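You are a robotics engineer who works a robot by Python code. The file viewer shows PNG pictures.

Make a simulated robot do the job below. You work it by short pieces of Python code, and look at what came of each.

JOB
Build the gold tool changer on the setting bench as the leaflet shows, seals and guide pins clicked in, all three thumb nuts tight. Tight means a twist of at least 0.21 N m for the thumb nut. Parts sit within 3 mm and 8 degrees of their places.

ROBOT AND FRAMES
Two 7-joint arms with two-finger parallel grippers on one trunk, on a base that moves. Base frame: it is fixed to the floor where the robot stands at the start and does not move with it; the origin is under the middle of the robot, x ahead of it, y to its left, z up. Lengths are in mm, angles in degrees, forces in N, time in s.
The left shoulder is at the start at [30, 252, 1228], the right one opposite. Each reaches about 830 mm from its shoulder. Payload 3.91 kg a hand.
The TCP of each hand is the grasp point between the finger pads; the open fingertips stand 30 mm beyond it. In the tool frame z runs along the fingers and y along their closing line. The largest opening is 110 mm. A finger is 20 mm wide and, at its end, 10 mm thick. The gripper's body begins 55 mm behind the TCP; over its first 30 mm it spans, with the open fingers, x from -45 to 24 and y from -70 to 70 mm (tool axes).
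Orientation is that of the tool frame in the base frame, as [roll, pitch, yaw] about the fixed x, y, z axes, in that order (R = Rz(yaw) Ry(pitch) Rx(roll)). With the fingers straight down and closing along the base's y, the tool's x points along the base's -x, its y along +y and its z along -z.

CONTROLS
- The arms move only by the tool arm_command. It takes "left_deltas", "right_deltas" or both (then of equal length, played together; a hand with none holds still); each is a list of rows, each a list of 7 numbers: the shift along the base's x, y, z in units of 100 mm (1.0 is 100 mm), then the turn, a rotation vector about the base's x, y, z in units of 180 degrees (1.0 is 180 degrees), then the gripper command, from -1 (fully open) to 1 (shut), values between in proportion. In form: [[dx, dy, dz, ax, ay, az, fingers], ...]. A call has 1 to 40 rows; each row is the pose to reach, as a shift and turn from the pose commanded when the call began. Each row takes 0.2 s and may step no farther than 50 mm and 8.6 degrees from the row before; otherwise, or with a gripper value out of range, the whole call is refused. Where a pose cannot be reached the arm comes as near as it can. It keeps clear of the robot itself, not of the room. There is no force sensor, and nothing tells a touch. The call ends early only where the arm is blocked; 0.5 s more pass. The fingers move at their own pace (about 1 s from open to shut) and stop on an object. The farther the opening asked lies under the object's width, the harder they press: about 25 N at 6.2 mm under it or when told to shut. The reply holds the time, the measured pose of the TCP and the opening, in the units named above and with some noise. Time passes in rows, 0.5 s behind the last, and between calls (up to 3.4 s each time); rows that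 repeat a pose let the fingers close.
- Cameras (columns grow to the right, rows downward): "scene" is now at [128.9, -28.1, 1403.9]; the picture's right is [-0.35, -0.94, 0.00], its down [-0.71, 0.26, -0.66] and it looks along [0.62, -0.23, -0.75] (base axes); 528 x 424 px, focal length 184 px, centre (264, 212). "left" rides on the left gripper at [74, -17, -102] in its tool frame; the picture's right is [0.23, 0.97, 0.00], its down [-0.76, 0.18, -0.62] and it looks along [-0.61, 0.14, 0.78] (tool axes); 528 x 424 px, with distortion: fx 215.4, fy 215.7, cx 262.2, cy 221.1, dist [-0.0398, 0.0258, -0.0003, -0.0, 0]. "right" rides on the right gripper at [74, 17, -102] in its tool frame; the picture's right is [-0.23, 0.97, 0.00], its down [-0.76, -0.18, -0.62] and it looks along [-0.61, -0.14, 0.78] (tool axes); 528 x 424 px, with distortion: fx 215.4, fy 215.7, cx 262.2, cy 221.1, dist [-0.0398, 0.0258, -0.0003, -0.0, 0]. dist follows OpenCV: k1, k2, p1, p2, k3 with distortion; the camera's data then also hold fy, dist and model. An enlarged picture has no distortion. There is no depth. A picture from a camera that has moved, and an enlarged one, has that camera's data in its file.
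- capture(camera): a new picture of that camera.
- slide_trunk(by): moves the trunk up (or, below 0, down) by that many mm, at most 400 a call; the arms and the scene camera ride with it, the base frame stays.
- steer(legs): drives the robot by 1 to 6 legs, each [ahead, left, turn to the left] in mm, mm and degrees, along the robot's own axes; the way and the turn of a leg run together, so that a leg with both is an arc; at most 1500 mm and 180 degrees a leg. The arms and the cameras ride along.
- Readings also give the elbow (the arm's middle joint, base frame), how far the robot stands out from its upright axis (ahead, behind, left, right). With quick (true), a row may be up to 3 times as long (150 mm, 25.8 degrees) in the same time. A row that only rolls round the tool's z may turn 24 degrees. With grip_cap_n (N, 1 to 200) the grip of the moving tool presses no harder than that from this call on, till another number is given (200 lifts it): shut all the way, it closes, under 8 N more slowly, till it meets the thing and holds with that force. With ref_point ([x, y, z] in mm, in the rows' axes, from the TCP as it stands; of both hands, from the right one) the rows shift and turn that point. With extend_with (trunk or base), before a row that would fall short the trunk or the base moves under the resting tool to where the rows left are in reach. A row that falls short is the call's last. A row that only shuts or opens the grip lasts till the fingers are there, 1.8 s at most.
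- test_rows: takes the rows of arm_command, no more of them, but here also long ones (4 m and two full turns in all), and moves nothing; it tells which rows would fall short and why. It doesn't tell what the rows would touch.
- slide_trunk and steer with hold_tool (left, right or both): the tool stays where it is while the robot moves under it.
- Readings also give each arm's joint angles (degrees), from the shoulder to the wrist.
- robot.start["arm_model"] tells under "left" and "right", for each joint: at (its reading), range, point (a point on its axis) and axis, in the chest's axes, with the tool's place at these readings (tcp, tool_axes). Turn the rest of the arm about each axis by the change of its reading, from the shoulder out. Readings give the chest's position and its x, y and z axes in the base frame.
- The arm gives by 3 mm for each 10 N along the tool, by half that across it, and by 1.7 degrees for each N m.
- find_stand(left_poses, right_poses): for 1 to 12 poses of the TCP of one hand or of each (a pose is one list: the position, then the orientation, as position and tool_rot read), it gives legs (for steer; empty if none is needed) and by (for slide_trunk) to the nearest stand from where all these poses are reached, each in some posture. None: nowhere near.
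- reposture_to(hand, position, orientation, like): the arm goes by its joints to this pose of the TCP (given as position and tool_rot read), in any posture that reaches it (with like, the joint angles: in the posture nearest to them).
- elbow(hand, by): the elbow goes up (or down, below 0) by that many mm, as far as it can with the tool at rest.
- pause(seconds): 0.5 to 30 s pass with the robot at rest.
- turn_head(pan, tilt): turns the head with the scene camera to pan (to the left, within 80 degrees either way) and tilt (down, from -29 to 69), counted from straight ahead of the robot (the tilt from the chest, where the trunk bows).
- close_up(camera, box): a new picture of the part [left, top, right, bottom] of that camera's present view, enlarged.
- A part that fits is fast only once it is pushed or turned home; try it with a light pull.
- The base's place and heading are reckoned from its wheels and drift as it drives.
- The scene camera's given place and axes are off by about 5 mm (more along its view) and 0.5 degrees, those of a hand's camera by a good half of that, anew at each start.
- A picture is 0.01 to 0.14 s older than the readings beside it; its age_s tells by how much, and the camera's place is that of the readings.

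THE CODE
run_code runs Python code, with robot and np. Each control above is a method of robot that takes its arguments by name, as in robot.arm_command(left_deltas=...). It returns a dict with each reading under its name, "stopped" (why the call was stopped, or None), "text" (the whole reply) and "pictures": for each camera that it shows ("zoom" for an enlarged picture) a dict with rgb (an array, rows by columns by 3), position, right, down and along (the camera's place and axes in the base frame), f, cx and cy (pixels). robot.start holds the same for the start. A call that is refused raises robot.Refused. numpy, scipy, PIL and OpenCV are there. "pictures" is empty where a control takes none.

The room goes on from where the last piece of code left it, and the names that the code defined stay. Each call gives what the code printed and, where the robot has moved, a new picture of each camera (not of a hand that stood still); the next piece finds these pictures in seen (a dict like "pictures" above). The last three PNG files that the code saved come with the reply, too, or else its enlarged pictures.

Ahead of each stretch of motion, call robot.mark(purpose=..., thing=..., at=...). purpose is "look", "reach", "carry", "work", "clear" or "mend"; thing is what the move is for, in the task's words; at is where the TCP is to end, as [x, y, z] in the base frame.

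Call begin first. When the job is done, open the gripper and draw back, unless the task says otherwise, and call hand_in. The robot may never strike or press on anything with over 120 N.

Request:
begin()

```text
The code runs in /workdir/runs/start0.
time: 0.0
left_position: [496.8, 44.1, 1145.6]
left_tool_rot: [-179.9, 0.0, -179.9]
left_opening: 109.9
left_joint angles: [120.4, 15.8, -93.8, 82.2, -75.3, 92.5, -113.7]
left_elbow: [345.3, 315.0, 1312.0]
right_position: [302.2, -309.0, 1229.3]
right_tool_rot: [-180.0, 0.0, 180.0]
right_opening: 110.0
right_joint angles: [8.1, 123.2, 31.9, 127.6, -50.4, 86.3, -132.2]
right_elbow: [79.4, -520.1, 1419.6]
trunk travel left (down, up): [-482.0, 33.0]
robot x, y, heading: [0.7, -1.2, -0.2]
stands out: [546.0, 280.0, 380.0, 602.0]
chest position: [9.6, -0.7, 1234.0]
chest axes: [[0.9665, 0.0, -0.2565], [0.0, 1.0, 0.0], [0.2565, 0.0, 0.9665]]
head pan, tilt: [-20.4, 48.9]
at 0 s; pictures: scene, right, left
```

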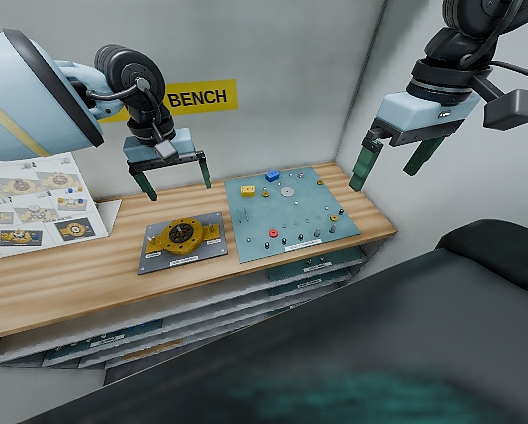

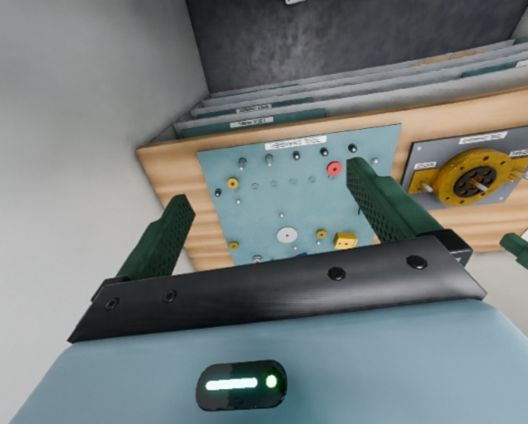

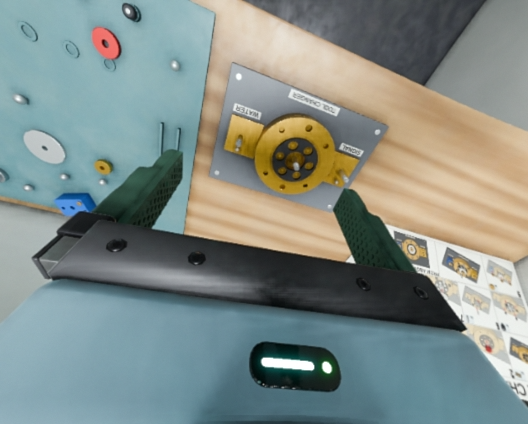

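```python
from PIL import Image
import cv2
def save(p,name): Image.fromarray(np.array(p['rgb']).astype(np.uint8)).save(name)
def zoom(cam,box,name):
    r=robot.close_up(camera=cam,box=box); p=r['pictures']['zoom']; save(p,name); return p
z1=zoom('scene',[0,150,130,260],'a.png')
z2=zoom('scene',[215,155,365,275],'b.png')
z3=zoom('scene',[125,190,245,285],'c.png')
print({k:(v if k!='rgb' else np.array(v).shape) for k,v in z1.items()})
print(robot.start.keys())
print(robot.start['arm_model'])
```

```text
{'position': array([ 128.9,  -28.1, 1403.9]), 'right': array([-0.3493, -0.937 ,  0.    ]), 'down': array([-0.7057,  0.2631, -0.6578]), 'along': array([ 0.6164, -0.2298, -0.7532]), 'f': 709.9, 'cx': 1017.6, 'cy': 239.0, 'age_s': 0.042, 'rgb': (424, 528, 3)}
dict_keys(['stopped', 'text', 'time', 'left_position', 'left_tool_rot', 'left_opening', 'left_joint angles', 'left_elbow', 'right_position', 'right_tool_rot', 'right_opening', 'right_joint angles', 'right_elbow', 'trunk travel left (down, up)', 'robot x, y, heading', 'stands out', 'chest position', 'chest axes', 'head pan, tilt', 'pictures', 'arm_model'])
{'left': {'at': [120.42, 15.81, -93.81, 82.17, -75.26, 92.5, -113.73], 'range': [[-66.0, 170.0], [-23.0, 147.0], [-147.0, 147.0], [2.0, 144.0], [-164.0, 164.0], [-115.0, 115.0], [-172.0, 172.0]], 'point': [[20.0, 182.0, 0.0], [20.0, 252.0, 0.0], [102.8, 279.2, 48.6], [304.2, 313.9, 164.5], [365.0, 236.0, 193.0], [444.0, 45.1, 223.5], [458.2, 45.1, 170.3]], 'axis': [[0.0, -1.0, 0.0], [-0.5063, 0.0, 0.8624], [-0.8298, -0.2724, -0.4871], [0.4895, 0.0639, -0.8696], [-0.3785, 0.914, -0.1459], [0.8842, 0.4037, 0.2349], [-0.2569, 0.0003, 0.9665]], 'slides': [False, False, False, False, False, False, False], 'tcp': [492.8, 45.0, 39.9], 'tool_axes': [[-0.9665, -0.0013, -0.2568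], [-0.0012, 1.0, -0.0006], [0.2569, -0.0003, -0.9665]]}, 'right': {'at': [8.08, 123.19, 31.86, 127.65, -50.36, 86.29, -132.18], 'range': [[-66.0, 170.0], [-23.0, 147.0], [-147.0, 147.0], [2.0, 144.0], [-164.0, 164.0], [-115.0, 115.0], [-172.0, 172.0]], 'point': [[20.0, -182.0, 0.0], [20.0, -252.0, 0.0], [12.3, -335.6, 54.1], [17.7, -521.8, 197.1], [95.4, -463.7, 230.9], [234.1, -309.1, 253.9], [248.2, -309.1, 200.7]], 'axis': [[0.0, -1.0, 0.0], [-0.9901, 0.0, -0.1406], [-0.077, -0.8369, 0.542], [-0.6225, 0.465, 0.6295], [0.6637, 0.7399, 0.1097], [-0.7165, 0.671, -0.1907], [0.2572, 0.0, -0.9664]], 'slides': [False, False, False, False, False, False, False], 'tcp': [282.9, -309.1, 70.3], 'tool_axes': [[-0.9664, -0.0007, -0.2572], [-0.0007, 1.0, -0.0002], [0.2572, 0.0, -0.9664]]}}
at 0 s; pictures: a.png, b.png, c.png
```

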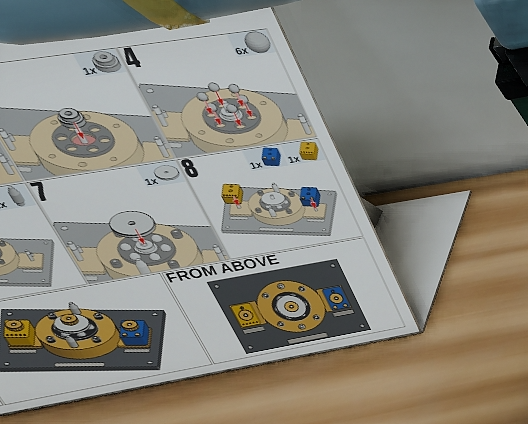

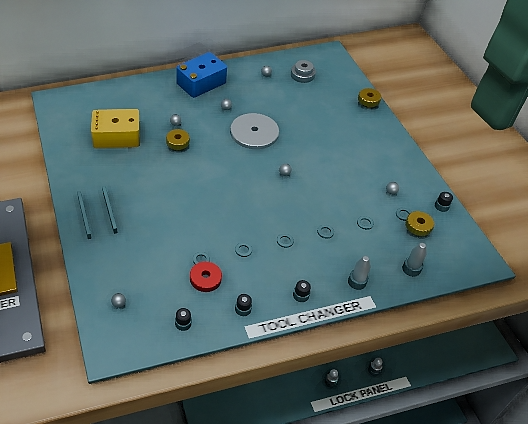

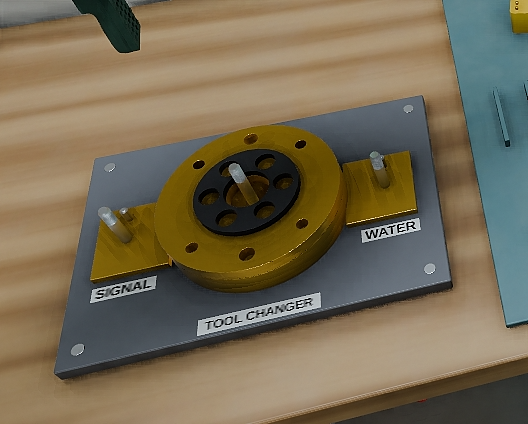

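```python
zl=zoom('left',[370,215,528,410],'a.png')
robot.mark(purpose='look',thing='leaflet',at=[496.8,44.1,1145.6])
r=robot.turn_head(pan=20,tilt=45)
print(r['text'])
```

```text
time: 1.5
left_position: [496.8, 44.1, 1145.6]
left_tool_rot: [-179.9, 0.0, -179.9]
left_opening: 109.9
left_joint angles: [120.4, 15.8, -93.8, 82.2, -75.3, 92.5, -113.7]
left_elbow: [345.3, 315.0, 1312.0]
right_position: [302.2, -309.0, 1229.3]
right_tool_rot: [-180.0, 0.0, 180.0]
right_opening: 110.0
right_joint angles: [8.1, 123.2, 31.9, 127.6, -50.4, 86.3, -132.2]
right_elbow: [79.4, -520.1, 1419.6]
trunk travel left (down, up): [-482.0, 33.0]
robot x, y, heading: [0.7, -1.2, -0.2]
stands out: [546.0, 280.0, 380.0, 602.0]
chest position: [9.6, -0.7, 1234.0]
chest axes: [[0.9665, 0.0, -0.2565], [0.0, 1.0, 0.0], [0.2565, 0.0, 0.9665]]
head pan, tilt: [20.1, 45.0]
at 1 s; pictures: scene, a.png
```

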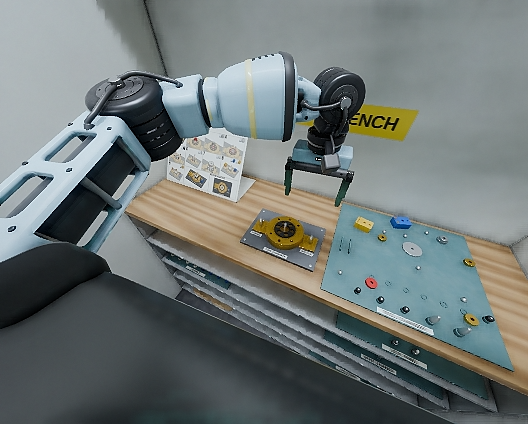

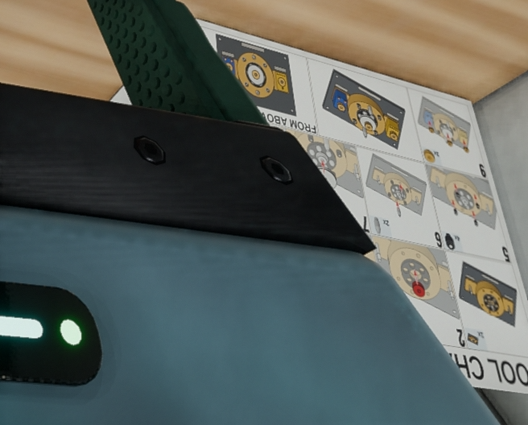

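```python
z=zoom('scene',[160,125,260,205],'a.png')
z=zoom('scene',[162,135,212,185],'b.png')
z=zoom('scene',[195,130,255,180],'c.png')
```

```text
at 1 s; pictures: a.png, b.png, c.png
```

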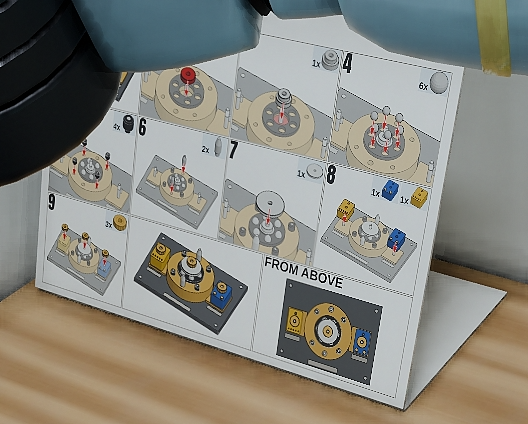

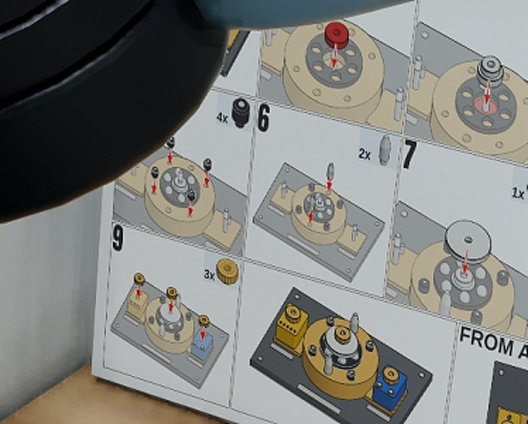

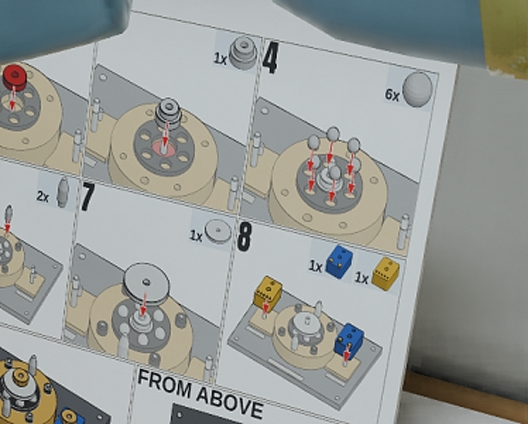

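```python
z=zoom('left',[440,270,528,400],'a.png')
z=zoom('scene',[205,170,245,202],'b.png')
z=zoom('scene',[178,163,218,195],'c.png')
```

```text
at 1 s; pictures: a.png, b.png, c.png
```

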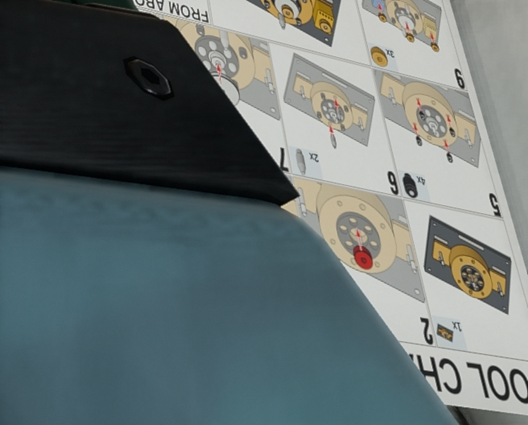

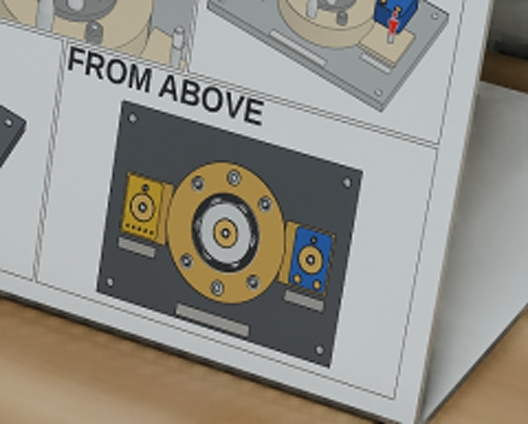

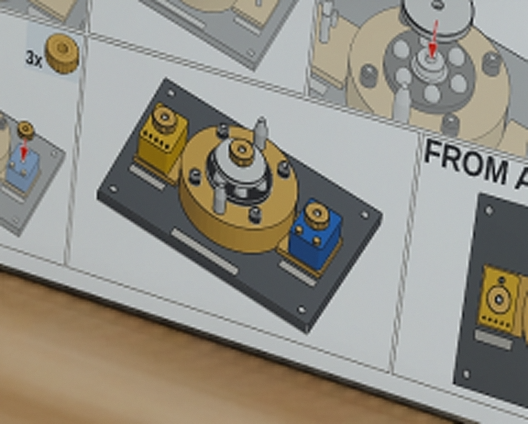

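```python
import pickle
from scipy.spatial.transform import Rotation as Rot
P={}
def zoom(cam,box,name,scale=1):
    r=robot.close_up(camera=cam,box=box); p=r['pictures']['zoom']; P[name]=p
    im=Image.fromarray(np.array(p['rgb']).astype(np.uint8))
    if scale!=1: im=im.resize((int(im.width*scale),int(im.height*scale)),Image.BICUBIC)
    im.save(name+'.png'); return p
def ray(p,u,v):
    if 'dist' in p and p['dist'] is not None:
        K=np.array([[p['f'],0,p['cx']],[0,p.get('fy',p['f']),p['cy']],[0,0,1.]])
        x,y=cv2.undistortPoints(np.array([[[u,v]]],float),K,np.array(p['dist'],float))[0,0]
    else:
        x=(u-p['cx'])/p['f']; y=(v-p['cy'])/p.get('fy',p['f'])
    d=np.array(p['along'])+x*np.array(p['right'])+y*np.array(p['down'])
    return np.array(p['position'],float),d/np.linalg.norm(d)
def proj(p,X):
    d=np.array(X,float)-np.array(p['position'])
    x=d@np.array(p['right'])/(d@np.array(p['along'])); y=d@np.array(p['down'])/(d@np.array(p['along']))
    if 'dist' in p and p['dist'] is not None:
        k1,k2,p1,p2,k3=p['dist']; r2=x*x+y*y; c=1+k1*r2+k2*r2*r2+k3*r2**3
        x,y=x*c+2*p1*x*y+p2*(r2+2*x*x), y*c+p1*(r2+2*y*y)+2*p2*x*y
    return np.array([p['cx']+p['f']*x,p['cy']+p.get('fy',p['f'])*y])
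def onz(p,u,v,z):
    o,d=ray(p,u,v); return o+d*(z-o[2])/d[2]
def tri(obs):
    A=np.zeros((3,3));b=np.zeros(3)
    for p,u,v in obs:
        o,d=ray(p,u,v); M=np.eye(3)-np.outer(d,d); A+=M; b+=M@o
    X=np.linalg.solve(A,b)
    res=[]
    for p,u,v in obs:
        o,d=ray(p,u,v); res.append(np.linalg.norm(np.cross(X-o,d)))
    return X,np.round(res,2)
np.set_printoptions(suppress=True,precision=2,linewidth=160)
zoom('left',[205,55,395,215],'L0',2)
zoom('scene',[235,200,335,280],'S0',2)
zoom('right',[395,115,528,225],'R0',2)
for k in ['L0','S0','R0']: print({a:b for a,b in P[k].items() if a!='rgb'})
print({a:b for a,b in robot.start['pictures']['left'].items() if a!='rgb'})
```

```text
{'position': array([ 423.7,   26.5, 1248.2]), 'right': array([-0.23,  0.97, -0.  ]), 'down': array([0.76, 0.18, 0.62]), 'along': array([ 0.61,  0.14, -0.78]), 'f': 564.5, 'cx': 163.5, 'cy': 440.9, 'age_s': 0.034}
{'position': array([ 132.4,   28.8, 1409.5]), 'right': array([ 0.34, -0.94,  0.  ]), 'down': array([-0.66, -0.24, -0.71]), 'along': array([ 0.66,  0.24, -0.71]), 'f': 972.5, 'cx': 153.1, 'cy': 64.2, 'age_s': 0.038}
{'position': array([ 227.6, -293.1, 1331.6]), 'right': array([0.23, 0.97, 0.  ]), 'down': array([ 0.76, -0.18,  0.62]), 'along': array([ 0.61, -0.14, -0.78]), 'f': 821.6, 'cx': -499.6, 'cy': 409.7, 'age_s': 0.048}
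{'position': array([ 423.7,   26.5, 1248.2]), 'right': array([-0.23,  0.97, -0.  ]), 'down': array([0.76, 0.18, 0.62]), 'along': array([ 0.61,  0.14, -0.78]), 'f': 215.4, 'cx': 262.2, 'cy': 221.1, 'fy': 215.7, 'dist': array([-0.04,  0.03, -0.  , -0.  ,  0.  ]), 'model': 'radial', 'age_s': 0.038}
at 1 s; pictures: L0.png, S0.png, R0.png
```

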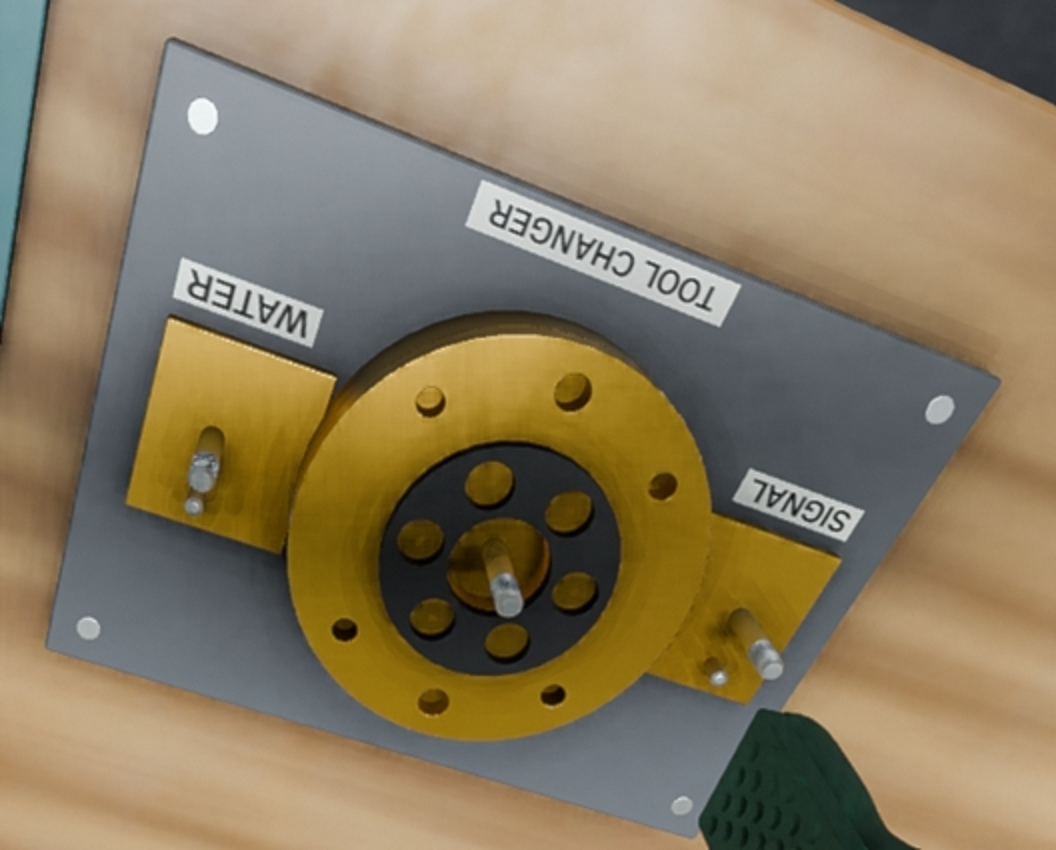

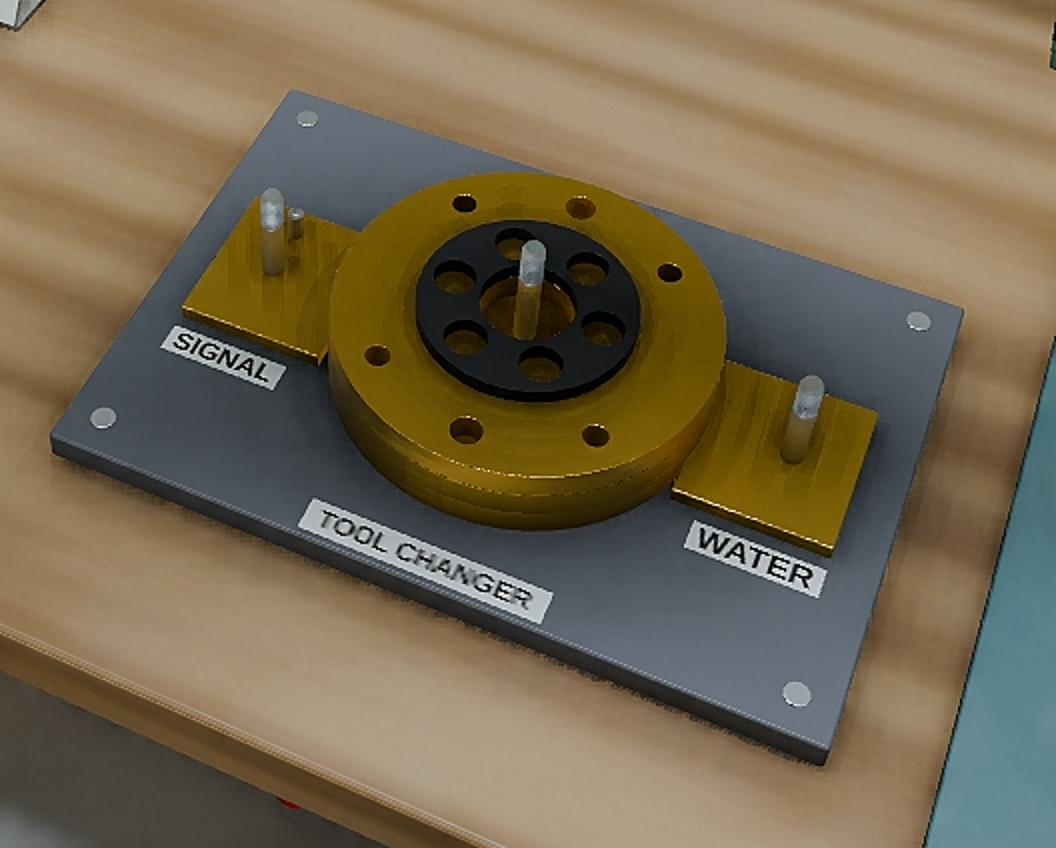

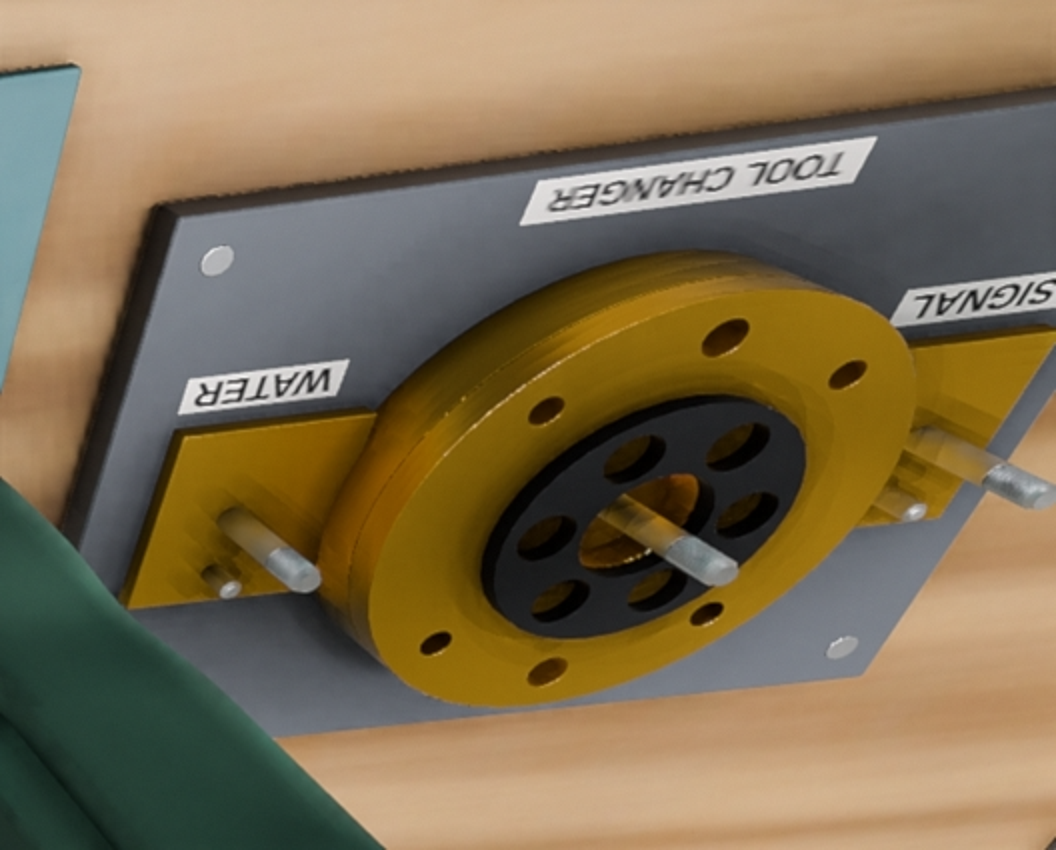

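```python
def h(u,v,s=2): return ((u+0.5)/s-0.5,(v+0.5)/s-0.5)
OB={
'L0':dict(sNR=(202,116),sNL=(939,409),sFR=(88,628),sFL=(681,805),pinN=(573,391),seNR=(430,401),seNL=(663,486),seFR=(344,629),pinF=(433,702),seFL=(553,694),stC=(509,602),stW=(203,480),stS=(770,667),dW=(193,507),dS=(718,679)),
'S0':dict(sNL=(103,418),sNR=(796,694),sFL=(307,119),sFR=(918,321),pinN=(466,430),seNR=(595,435),seNL=(377,355),seFR=(670,272),pinF=(581,207),seFL=(464,203),stC=(533,248),stW=(811,383),stS=(272,196),dS=(296,213)),
'R0':dict(sNR=(217,260),sFL=(842,647),pinN=(726,337),seNR=(546,410),seNL=(848,374),seFR=(436,643),pinF=(547,671),seFL=(707,613),stC=(724,572),stW=(308,579),stS=(1042,495),dW=(229,589),dS=(914,511))}
for k in OB['L0']:
    obs=[(P[c],*h(*OB[c][k])) for c in OB if k in OB[c]]
    print(k,*tri(obs))
zoom('left',[0,0,220,220],'L1',2)
zoom('scene',[315,195,525,375],'S1',2)
zoom('right',[190,120,410,270],'R1',2)
```

```text
sNR [459.37  -4.31 880.27] [3.67 4.86 2.7 ]
sNL [480.23 231.35 880.61] [3.75 3.75]
sFR [623.41 -20.54 869.61] [3.75 3.75]
sFL [634.87 213.45 886.69] [3.   4.58 3.03]
pinN [495.51 110.54 912.67] [3.45 4.54 2.36]
seNR [507.92  72.18 911.67] [3.52 4.45 2.5 ]
seNL [514.2  146.04 913.15] [3.36 4.55 2.31]
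seFR [581.81  64.82 912.5 ] [3.76 4.51 2.89]
pinF [600.2  100.27 913.13] [3.69 4.44 2.69]
seFL [587.53 138.49 913.98] [3.32 4.24 2.79]
stC [547.13 105.22 945.43] [3.12 3.89 2.59]
stW [540.75  12.99 924.03] [3.88 4.6  2.49]
stS [555.07 197.05 928.35] [2.66 3.81 2.01]
dW [561.98  13.42 895.68] [2.03 2.03]
dS [574.08 195.83 901.68] [3.16 4.47 2.18]
at 1 s; pictures: L1.png, S1.png, R1.png
```

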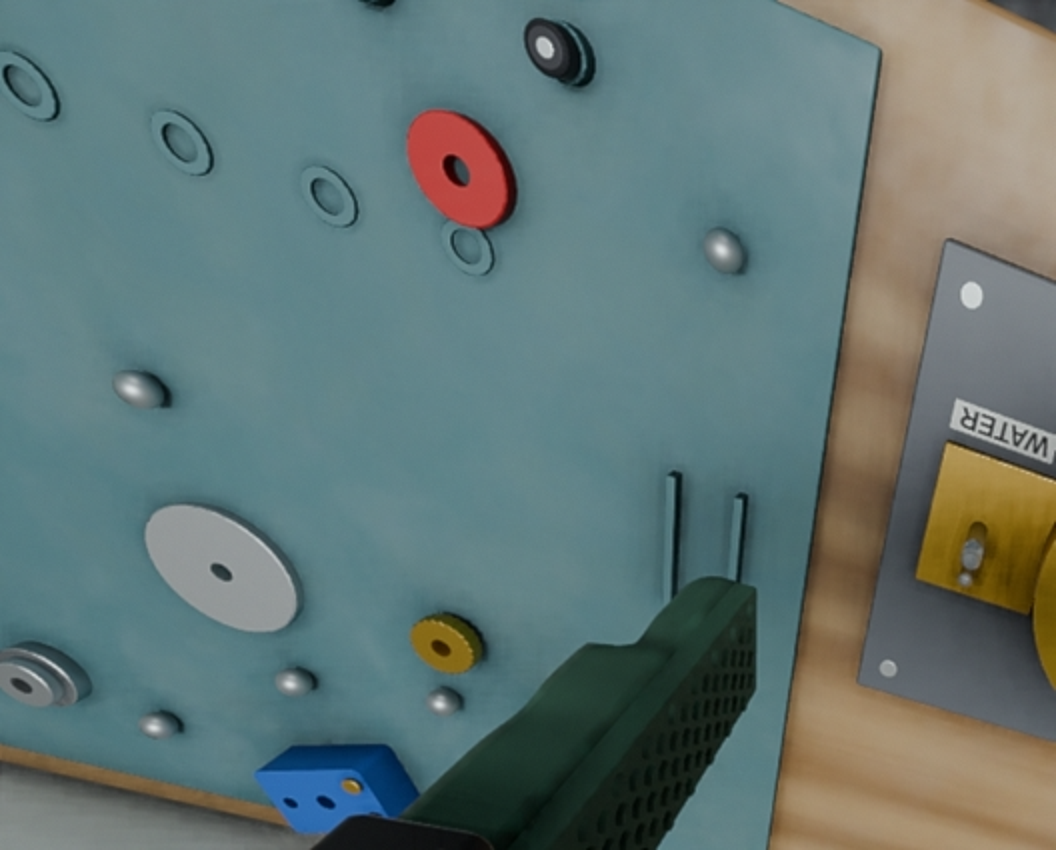

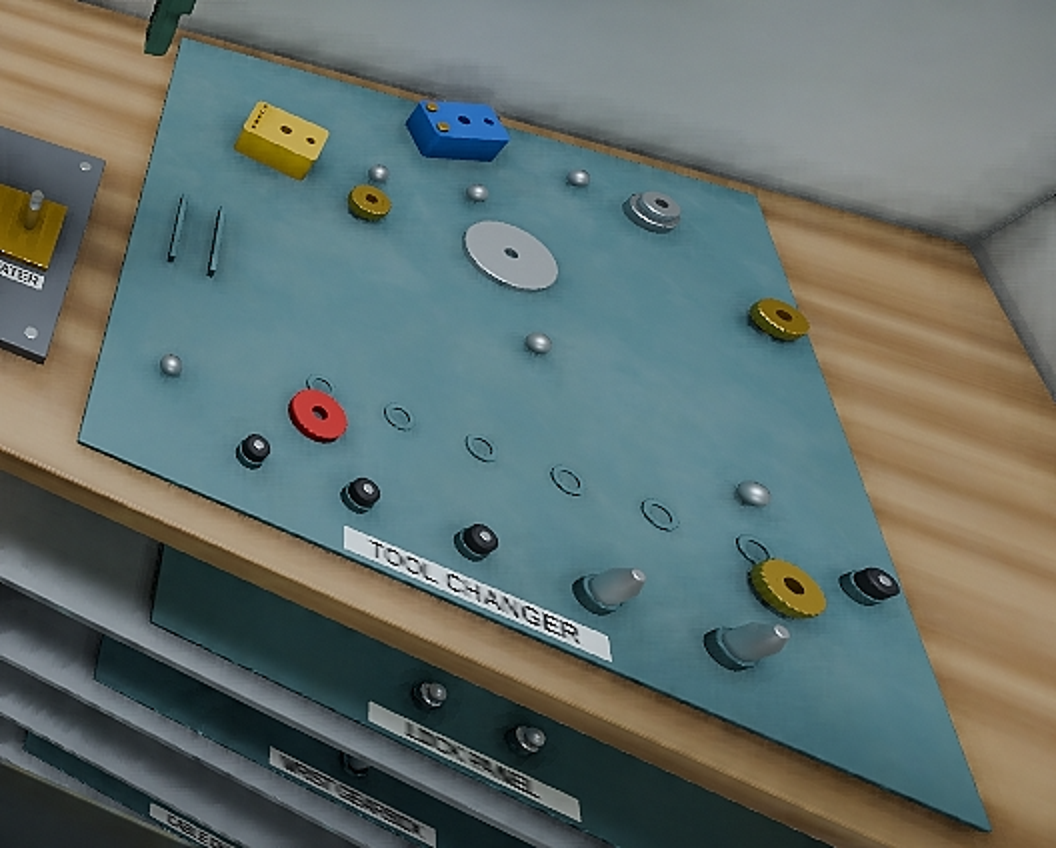

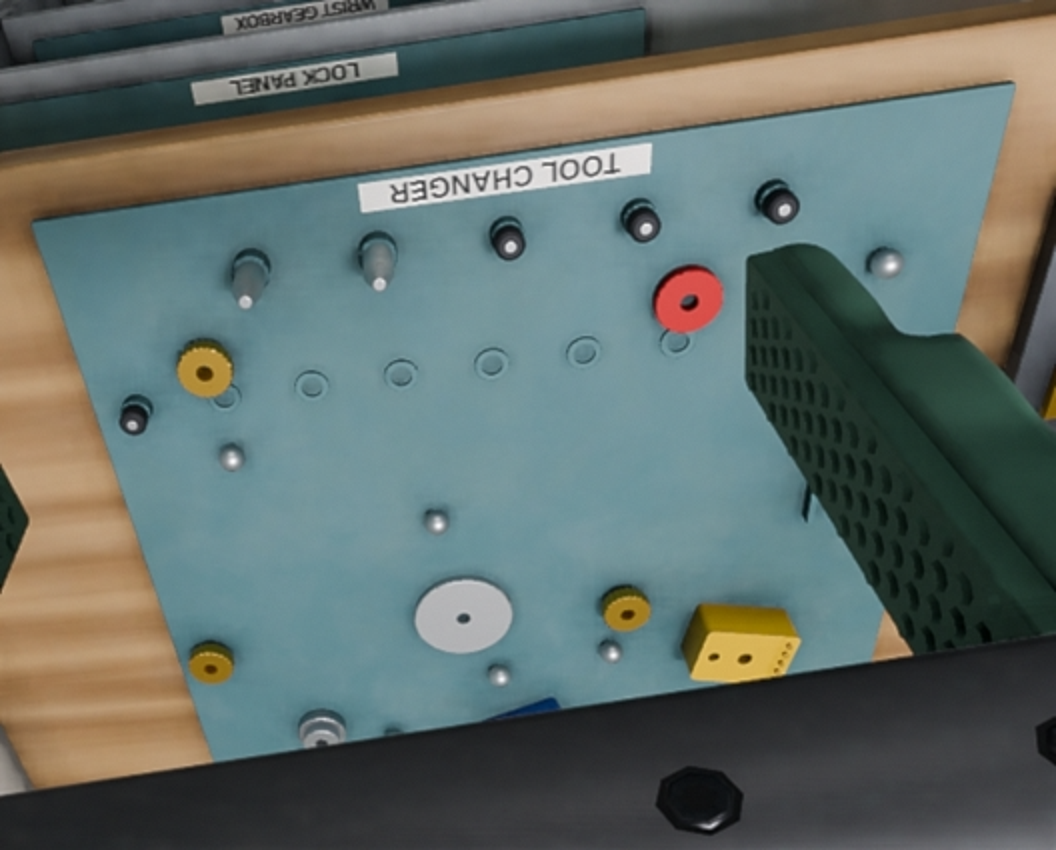

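```python
from scipy.optimize import least_squares
OB['S1']=dict(se1=(258,445),se2=(368,488),se3=(484,537),se4=(884,579),p1=(637,575),p2=(781,631),red=(320,412),cover=(511,253),nut1=(372,198),nut2=(784,314),nut3=(794,585),cam=(661,203),b1=(171,365),b2=(538,343),b3=(753,493),b4=(379,173),b5=(478,193),b6=(578,178),r2=(398,416),r3=(480,447),r4=(566,480),r5=(659,514),yB=(286,130),yS=(310,140),bB=(464,120),bS=(488,121),mNL=(79,440),mNR=(989,829))
OB['L1']=dict(se1=(545,47),red=(456,170),cover=(221,572),nut1=(441,648),cam=(22,686),b1=(724,250),b2=(140,388),b4=(444,701),b5=(295,682),b6=(159,725),r2=(329,196),r3=(181,142),r4=(27,86),bB=(325,802),bS=(290,802),mNL=(881,49))
OB['R1']=dict(se1=(785,209),se2=(645,229),se3=(510,246),se4=(132,424),p1=(380,284),p2=(245,301),red=(689,302),cover=(463,618),nut1=(627,614),nut2=(210,669),nut3=(204,373),b1=(885,263),b2=(436,521),b3=(231,457),b4=(610,652),b5=(499,675),r2=(583,352),r3=(491,363),r4=(401,374),r5=(311,385),yB=(745,658),yS=(713,657),mNL=(1013,84),mNR=(34,221))
CAM={k:{'L':'left','S':'scene','R':'right'}[k[0]] for k in P if k[0] in 'LSR'}
MOUNT={c:np.zeros(6) for c in ['left','right','scene']}
def corr(p,m,e=None):
    Rm=np.array([p['right'],p['down'],p['along']],float).T
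    U,S,Vt=np.linalg.svd(Rm); Rm=U@Vt
    m=np.array(m,float)+(0 if e is None else e)
    q=dict(p); q['position']=np.array(p['position'],float)+Rm@m[:3]
    R2=Rm@Rot.from_rotvec(np.radians(m[3:])).as_matrix()
    q['right'],q['down'],q['along']=R2.T
    return q
def camof(k): return {'L':'left','S':'scene','R':'right'}[k[0]]
def C(k): return corr(P[k],MOUNT[camof(k)])
LEVEL=[['sNR','sNL','sFR','sFL'],['pinN','seNR','seNL','seFR','pinF','seFL'],['se1','se2','se3','se4'],['p1','p2'],['b1','b2','b3','b4','b5','b6'],['r2','r3','r4','r5'],['nut1','nut2','nut3'],['stW','stS'],['dW','dS'],['mNL','mNR'],['yB','yS'],['bB','bS']]
def ba():
    names=sorted({n for k in OB for n in OB[k] if sum(n in OB[j] for j in OB)>=2})
    X0=np.array([tri([(C(k),*h(*OB[k][n])) for k in OB if n in OB[k]])[0] for n in names])
    cams=['left','right','scene']
    sig={'left':np.array([1.7]*3+[.2]*3),'right':np.array([1.7]*3+[.2]*3),'scene':np.array([3,3,5,.35,.35,.35])}
    def f(x):
        M={c:x[6*i:6*i+6] for i,c in enumerate(cams)}; X=dict(zip(names,x[18:].reshape(-1,3)))
        r=[M[c]/sig[c] for c in cams]
        for k in OB:
            q=corr(P[k],M[camof(k)])
            for n,uv in OB[k].items():
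                if n in X: r.append((proj(q,X[n])-h(*uv))/0.5)
        for g in LEVEL:
            z=np.array([X[n][2] for n in g if n in X]); r.append((z-z.mean())/0.15)
        return np.concatenate(r)
    s=least_squares(f,np.r_[np.concatenate([MOUNT[c] for c in cams]),X0.ravel()],loss='soft_l1')
    for i,c in enumerate(cams): MOUNT[c]=s.x[6*i:6*i+6]
    print('rms',np.sqrt(np.mean(s.fun**2)))
    return dict(zip(names,s.x[18:].reshape(-1,3)))
X=ba()
print(MOUNT)
for n in X: print(n,X[n],[ (k,np.round(proj(C(k),X[n])-h(*OB[k][n]),1).tolist()) for k in OB if n in OB[k]])
```

```text
rms 0.44998539502961105
{'left': array([-2.08,  0.66, -0.01, -0.16,  0.02, -0.18]), 'right': array([ 0.34, -1.24,  0.06,  0.08, -0.25, -0.1 ]), 'scene': array([-2.95, -0.93, -0.9 ,  0.26, -0.19,  0.03])}
b1 [469.92 -93.86 874.37] [('S1', [-0.1, 0.3]), ('L1', [-0.0, 0.2]), ('R1', [-0.1, -0.2])]
b2 [ 570.85 -323.69  874.34] [('S1', [-0.2, 0.3]), ('L1', [-0.3, 0.2]), ('R1', [0.2, -0.1])]
b3 [ 504.32 -422.78  874.35] [('S1', [0.0, 0.2]), ('R1', [0.1, 0.2])]
b4 [ 694.83 -236.56  874.35] [('S1', [-0.4, 0.3]), ('L1', [-0.4, 0.5]), ('R1', [0.1, -0.3])]
b5 [ 700.05 -306.59  874.35] [('S1', [-0.5, -0.1]), ('L1', [-0.2, -0.1]), ('R1', [-0.1, 0.1])]
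b6 [ 743.84 -383.63  874.36] [('S1', [0.1, -0.1]), ('L1', [0.1, -0.0])]
bB [ 757.42 -295.62  895.58] [('S1', [-0.0, -0.3]), ('L1', [-0.0, -0.1])]
bS [ 761.96 -313.54  895.58] [('S1', [0.1, 0.1]), ('L1', [0.1, 0.0])]
cam [ 726.25 -428.55  884.44] [('S1', [0.1, -0.2]), ('L1', [0.1, -0.1])]
cover [ 646.57 -320.87  874.31] [('S1', [0.1, -0.1]), ('L1', [0.0, 0.0]), ('R1', [0.0, -0.1])]
dS [581.33 202.81 891.56] [('L0', [0.2, -0.5]), ('S0', [-0.3, -0.0]), ('R0', [-0.2, 0.5])]
dW [563.95  12.29 891.54] [('L0', [0.0, -0.2]), ('R0', [0.1, 0.2])]
mNL [402.93 -44.78 867.29] [('S1', [-0.2, -0.1]), ('L1', [-0.9, 0.1]), ('R1', [0.4, -0.3])]
mNR [ 363.29 -475.42  867.33] [('S1', [-0.5, 0.2]), ('R1', [-0.4, 0.2])]
nut1 [ 658.3  -225.66  882.2 ] [('S1', [-0.2, 0.2]), ('L1', [-0.1, 0.0]), ('R1', [-0.0, 0.1])]
nut2 [ 646.48 -479.8   882.19] [('S1', [0.1, 0.1]), ('R1', [0.1, 0.1])]
nut3 [ 448.93 -418.94  882.2 ] [('S1', [-0.0, -0.0]), ('R1', [-0.1, -0.0])]
p1 [ 411.77 -322.69  907.64] [('S1', [0.1, -0.5]), ('R1', [-0.1, -0.4])]
p2 [ 406.29 -382.73  907.65] [('S1', [-0.0, 0.0]), ('R1', [-0.0, 0.0])]
pinF [606.91 104.18 905.13] [('L0', [-0.2, -0.2]), ('S0', [-0.2, 0.1]), ('R0', [0.1, 0.3])]
pinN [499.67 114.21 905.17] [('L0', [0.0, 0.2]), ('S0', [-0.1, -0.0]), ('R0', [-0.2, -0.3])]
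r2 [ 487.34 -233.97  869.02] [('S1', [0.6, 0.2]), ('L1', [0.2, 0.1]), ('R1', [0.1, -0.1])]
r3 [ 483.05 -279.75  869.03] [('S1', [0.7, 0.2]), ('L1', [0.3, 0.0]), ('R1', [-0.0, 0.0])]
r4 [ 478.96 -324.84  868.99] [('S1', [0.4, -0.2]), ('L1', [0.0, -0.1]), ('R1', [0.3, 0.0])]
r5 [ 474.8  -371.15  869.01] [('S1', [0.1, 0.2]), ('R1', [0.2, 0.2])]
red [ 468.02 -183.59  876.71] [('S1', [-0.1, 0.1]), ('L1', [-0.1, 0.1]), ('R1', [0.0, 0.0])]
sFL [644.72 221.76 875.06] [('L0', [0.0, -0.1]), ('S0', [-0.1, -0.3]), ('R0', [-0.1, -0.2])]
sFR [622.77 -18.03 875.04] [('L0', [-0.0, -0.3]), ('S0', [0.0, -0.3])]
sNL [484.16 236.7  875.04] [('L0', [0.0, -0.1]), ('S0', [0.0, -0.2])]
sNR [462.14  -3.1  875.06] [('L0', [0.2, -0.2]), ('S0', [0.0, -0.6]), ('R0', [-0.3, -0.1])]
se1 [ 427.88 -144.1   886.13] [('S1', [0.1, -0.3]), ('L1', [0.3, -0.2]), ('R1', [-0.4, 0.0])]
se2 [ 422.97 -204.08  886.12] [('S1', [-0.0, -0.1]), ('R1', [-0.1, -0.1])]
se3 [ 416.9  -263.35  886.11] [('S1', [0.4, -0.5]), ('R1', [0.1, -0.3])]
se4 [ 466.65 -462.46  886.12] [('S1', [0.0, 0.2]), ('R1', [0.1, 0.2])]
seFL [594.55 143.54 905.13] [('L0', [-0.1, 0.2]), ('S0', [0.1, 0.1]), ('R0', [0.2, -0.1])]
seFR [587.68  67.81 905.17] [('L0', [-0.1, 0.2]), ('S0', [-0.2, 0.0]), ('R0', [-0.1, -0.2])]
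seNL [519.01 150.67 905.13] [('L0', [-0.1, -0.1]), ('S0', [0.1, -0.2]), ('R0', [0.1, -0.1])]
seNR [511.92  74.83 905.14] [('L0', [0.0, 0.2]), ('S0', [0.2, 0.1]), ('R0', [0.1, -0.1])]
stC [552.59 109.02 938.12] [('L0', [0.2, 0.7]), ('S0', [0.5, 0.5]), ('R0', [0.1, -0.1])]
stS [561.77 204.02 918.75] [('L0', [0.4, 0.0]), ('S0', [0.0, 0.8]), ('R0', [-0.1, 0.5])]
stW [544.8   14.64 918.73] [('L0', [-0.2, -0.2]), ('S0', [-0.4, 0.1]), ('R0', [0.1, 0.5])]
yB [ 698.12 -161.36  894.  ] [('S1', [-0.2, -0.1]), ('R1', [-0.2, -0.1])]
yS [ 693.23 -179.51  893.98] [('S1', [0.2, -0.0]), ('R1', [0.2, -0.0])]
at 1 s; pictures: none, as the robot has not moved
```

```python
from PIL import ImageDraw
FULL={}
def cap(cam,name=None):
    r=robot.capture(camera=cam); p=r['pictures'][cam]; FULL[cam]=p
    if name: P[name]=p
    return r
def zat(cam,Xp,name,mag=6,scale=2,fresh=True):
    if fresh: cap(cam)
    u,v=proj(corr(FULL[cam],MOUNT[cam]),Xp); w=528/mag; hh=424/mag
    l=min(max(u-w/2,0),528-w); t=min(max(v-hh/2,0),424-hh)
    return zoom(cam,[float(l),float(t),float(l+w),float(t+hh)],name,scale)
zat('scene',(X['se3']+X['p2'])/2,'S2')
zat('scene',(X['red']+X['se1'])/2,'S3')
zat('scene',(X['yB']+X['bB']+X['cover'])/3,'S4')
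```

```text
at 1 s; pictures: S2.png, S3.png, S4.png
```

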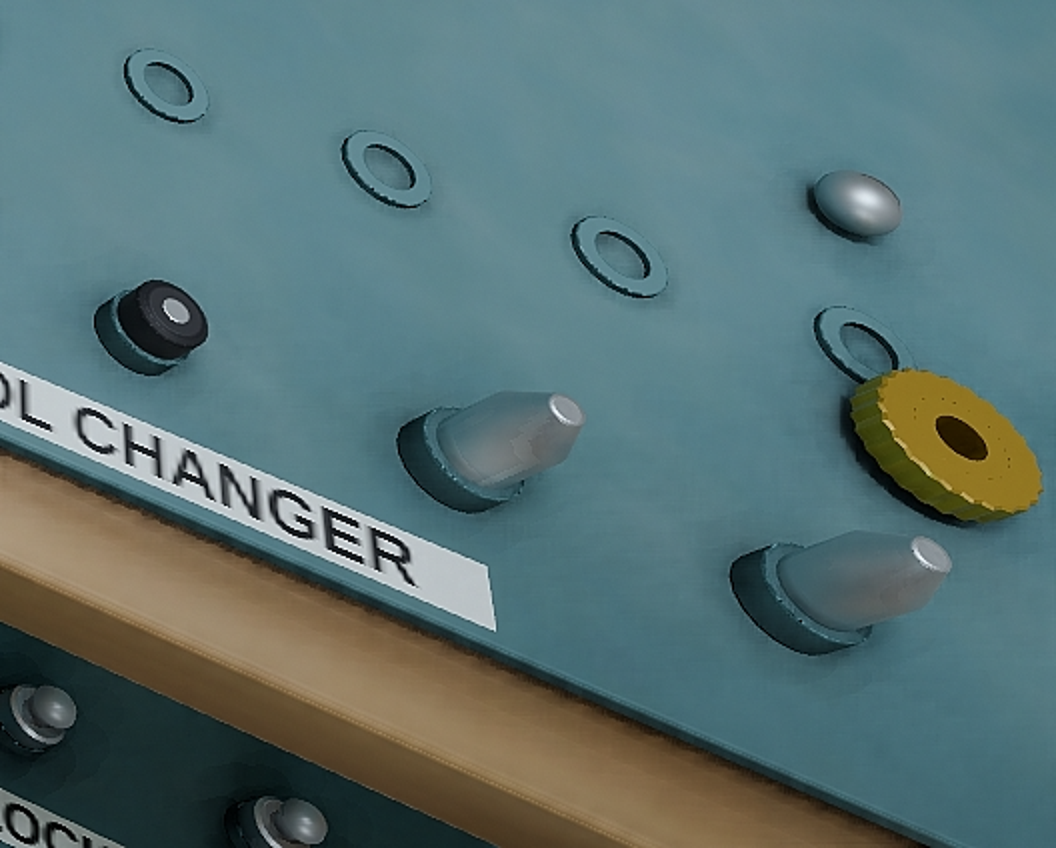

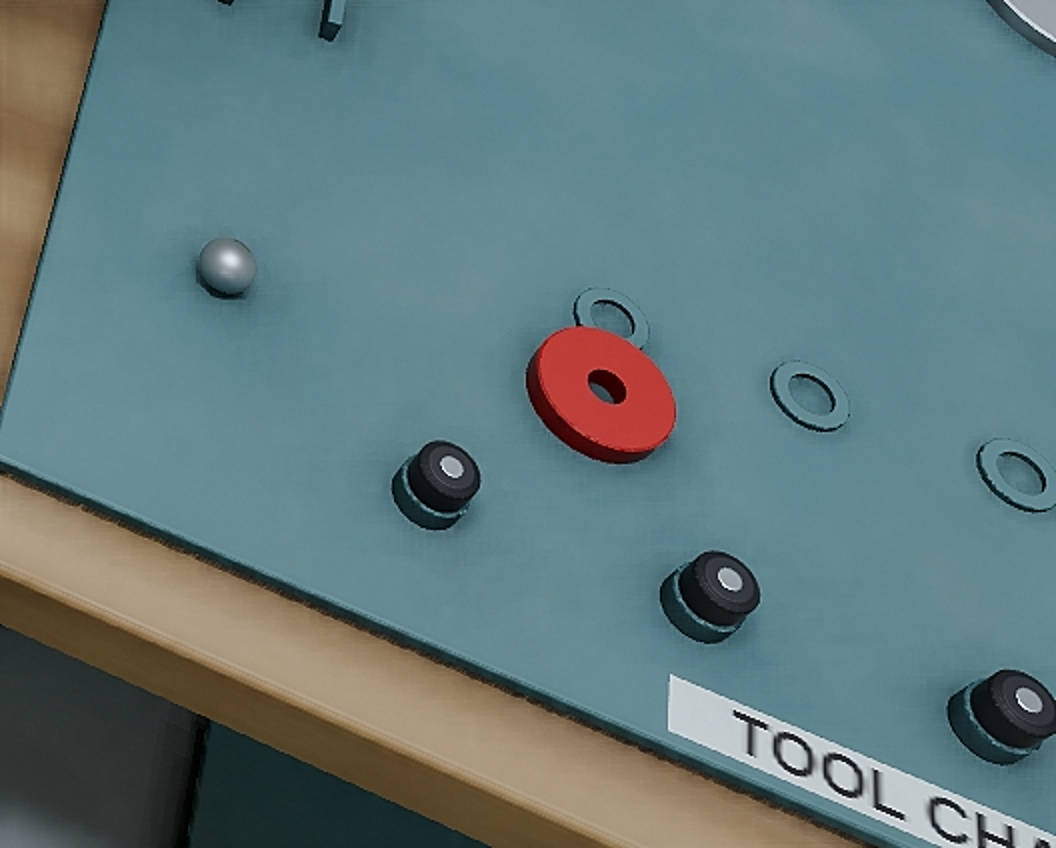

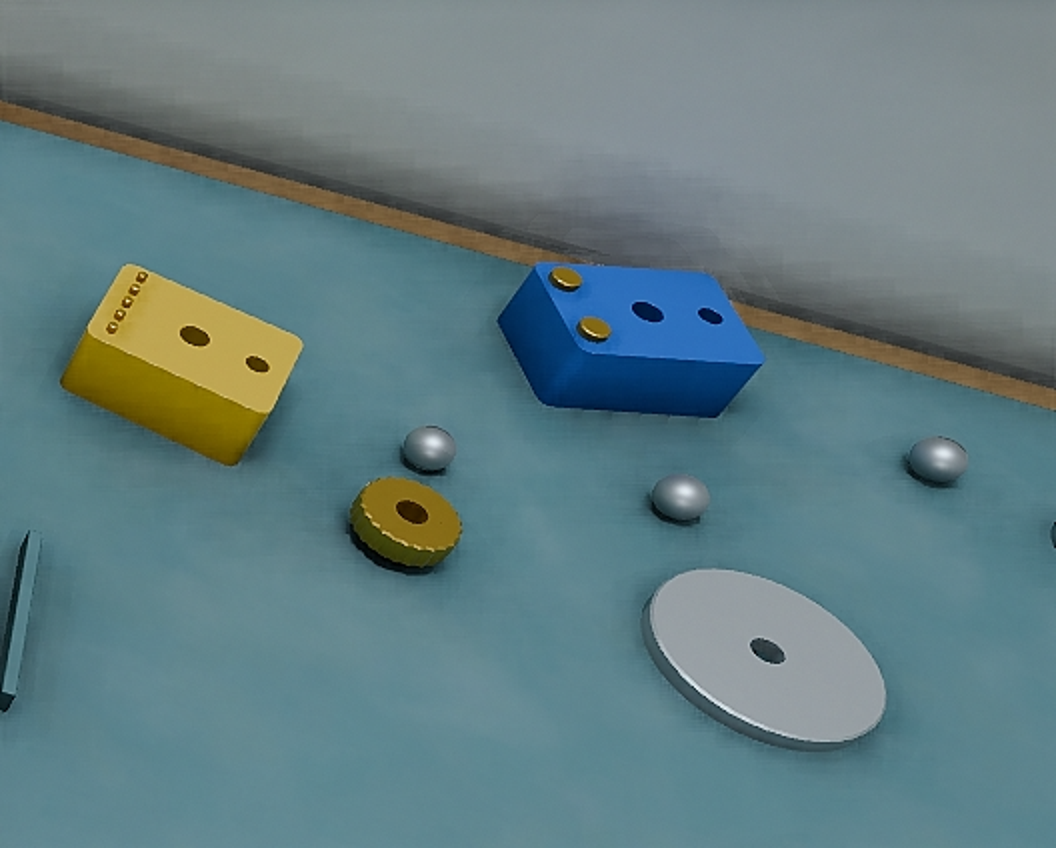

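```python
from scipy.ndimage import map_coordinates, gaussian_filter
def projN(p,Xs):
    d=np.array(Xs,float)-np.array(p['position']); w=d@np.array(p['along'])
    x=d@np.array(p['right'])/w; y=d@np.array(p['down'])/w
    if p.get('dist') is not None:
        k1,k2,p1,p2,k3=p['dist']; r2=x*x+y*y; c=1+k1*r2+k2*r2*r2+k3*r2**3
        x,y=x*c+2*p1*x*y+p2*(r2+2*x*x), y*c+p1*(r2+2*y*y)+2*p2*x*y
    return np.stack([p['cx']+p['f']*x,p['cy']+p.get('fy',p['f'])*y],-1)
def samp(p,Xs):
    uv=projN(p,Xs); im=np.array(p['rgb'],float)
    return np.stack([map_coordinates(im[...,c],[uv[...,1],uv[...,0]],order=3,mode='constant') for c in range(3)],-1)
def ortho(p,c,half=25,ppm=8,grid=5,gain=1):
    n=int(2*half*ppm); s=(np.arange(n)+.5)/ppm-half
    G=np.zeros((n,n,3)); G[...,0]=c[0]-s[:,None]; G[...,1]=c[1]-s[None,:]; G[...,2]=c[2]
    im=Image.fromarray(np.clip(samp(p,G)*gain,0,255).astype(np.uint8)); d=ImageDraw.Draw(im)
    m=int(half//grid)
    for i in range(-m,m+1):
        for j in range(-m,m+1):
            u=(half+i*grid)*ppm-.5; v=(half+j*grid)*ppm-.5; col=(255,0,255) if i==0 or j==0 else (255,255,255)
            d.ellipse([u-1,v-1,u+1,v+1],fill=col)
    return im
def tile(ims,name,cols=3):
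    w=max(i.width for i in ims); hh=max(i.height for i in ims); rows=(len(ims)+cols-1)//cols
    T=Image.new('RGB',(w*min(cols,len(ims)),hh*rows))
    for k,i in enumerate(ims): T.paste(i,((k%cols)*w,(k//cols)*hh))
    T.save(name+'.png')
def fitcirc(p,c,r,win=1.5,a0=0,a1=360,fixr=False,it=3):
    c=np.array(c,float)
    for _ in range(it):
        a=np.radians(np.linspace(a0,a1,90,endpoint=False)); t=np.linspace(-win,win,41)
        U=np.stack([np.cos(a),np.sin(a),0*a],-1)
        G=c+U[:,None,:]*(r+t)[None,:,None]
        S=gaussian_filter(samp(p,G),(0.7,1,0)); g=np.linalg.norm(np.gradient(S,axis=1),axis=-1)
        k=g[:,1:-1].argmax(1)+1; i=np.arange(len(a))
        dn=(g[i,k-1]-2*g[i,k]+g[i,k+1]); off=np.clip(np.where(abs(dn)>1e-9,0.5*(g[i,k-1]-g[i,k+1])/np.where(abs(dn)>1e-9,dn,1),0),-1,1)
        E=c[:2]+U[:,:2]*(r+t[k]+off*(t[1]-t[0]))[:,None]
        if fixr:
            s=least_squares(lambda x:np.linalg.norm(E-x,axis=1)-r,c[:2],loss='cauchy',f_scale=0.12); c[:2]=s.x
        else:
            s=least_squares(lambda x:np.linalg.norm(E-x[:2],axis=1)-x[2],[c[0],c[1],r],loss='cauchy',f_scale=0.12); c[:2]=s.x[:2]; r=s.x[2]
        win=max(win*0.7,0.6)
    return c,round(float(r),2),round(float(np.median(abs(s.fun))),2)
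zat('right',X['red'],'R2'); zat('right',X['cover'],'R3'); zat('right',X['nut3'],'R4'); zat('left',X['stC']-[0,0,30],'L2',mag=5); zat('scene',X['cam'],'S5')
tile([ortho(C('R2'),X['red']),ortho(C('R4'),X['nut3']),ortho(C('R3'),X['cover'],half=33.3,ppm=6),ortho(C('S5'),X['cam']),ortho(C('S3'),X['se1']),ortho(C('S3'),X['b1'])],'t1')
ctr=(X['seNR']+X['seNL']+X['seFR']+X['seFL']+X['pinN']+X['pinF'])/6; print(ctr)
tile([ortho(C('L2'),ctr+[0,0,4],half=70,ppm=7,grid=10,gain=1.5)],'t2')
tile([ortho(C('S4'),X['yB'],half=40,ppm=6),ortho(C('S4'),X['bB'],half=40,ppm=6)],'t3')
```

```text
[553.29 109.21 905.15]
at 1 s; pictures: t1.png, t2.png, t3.png
```

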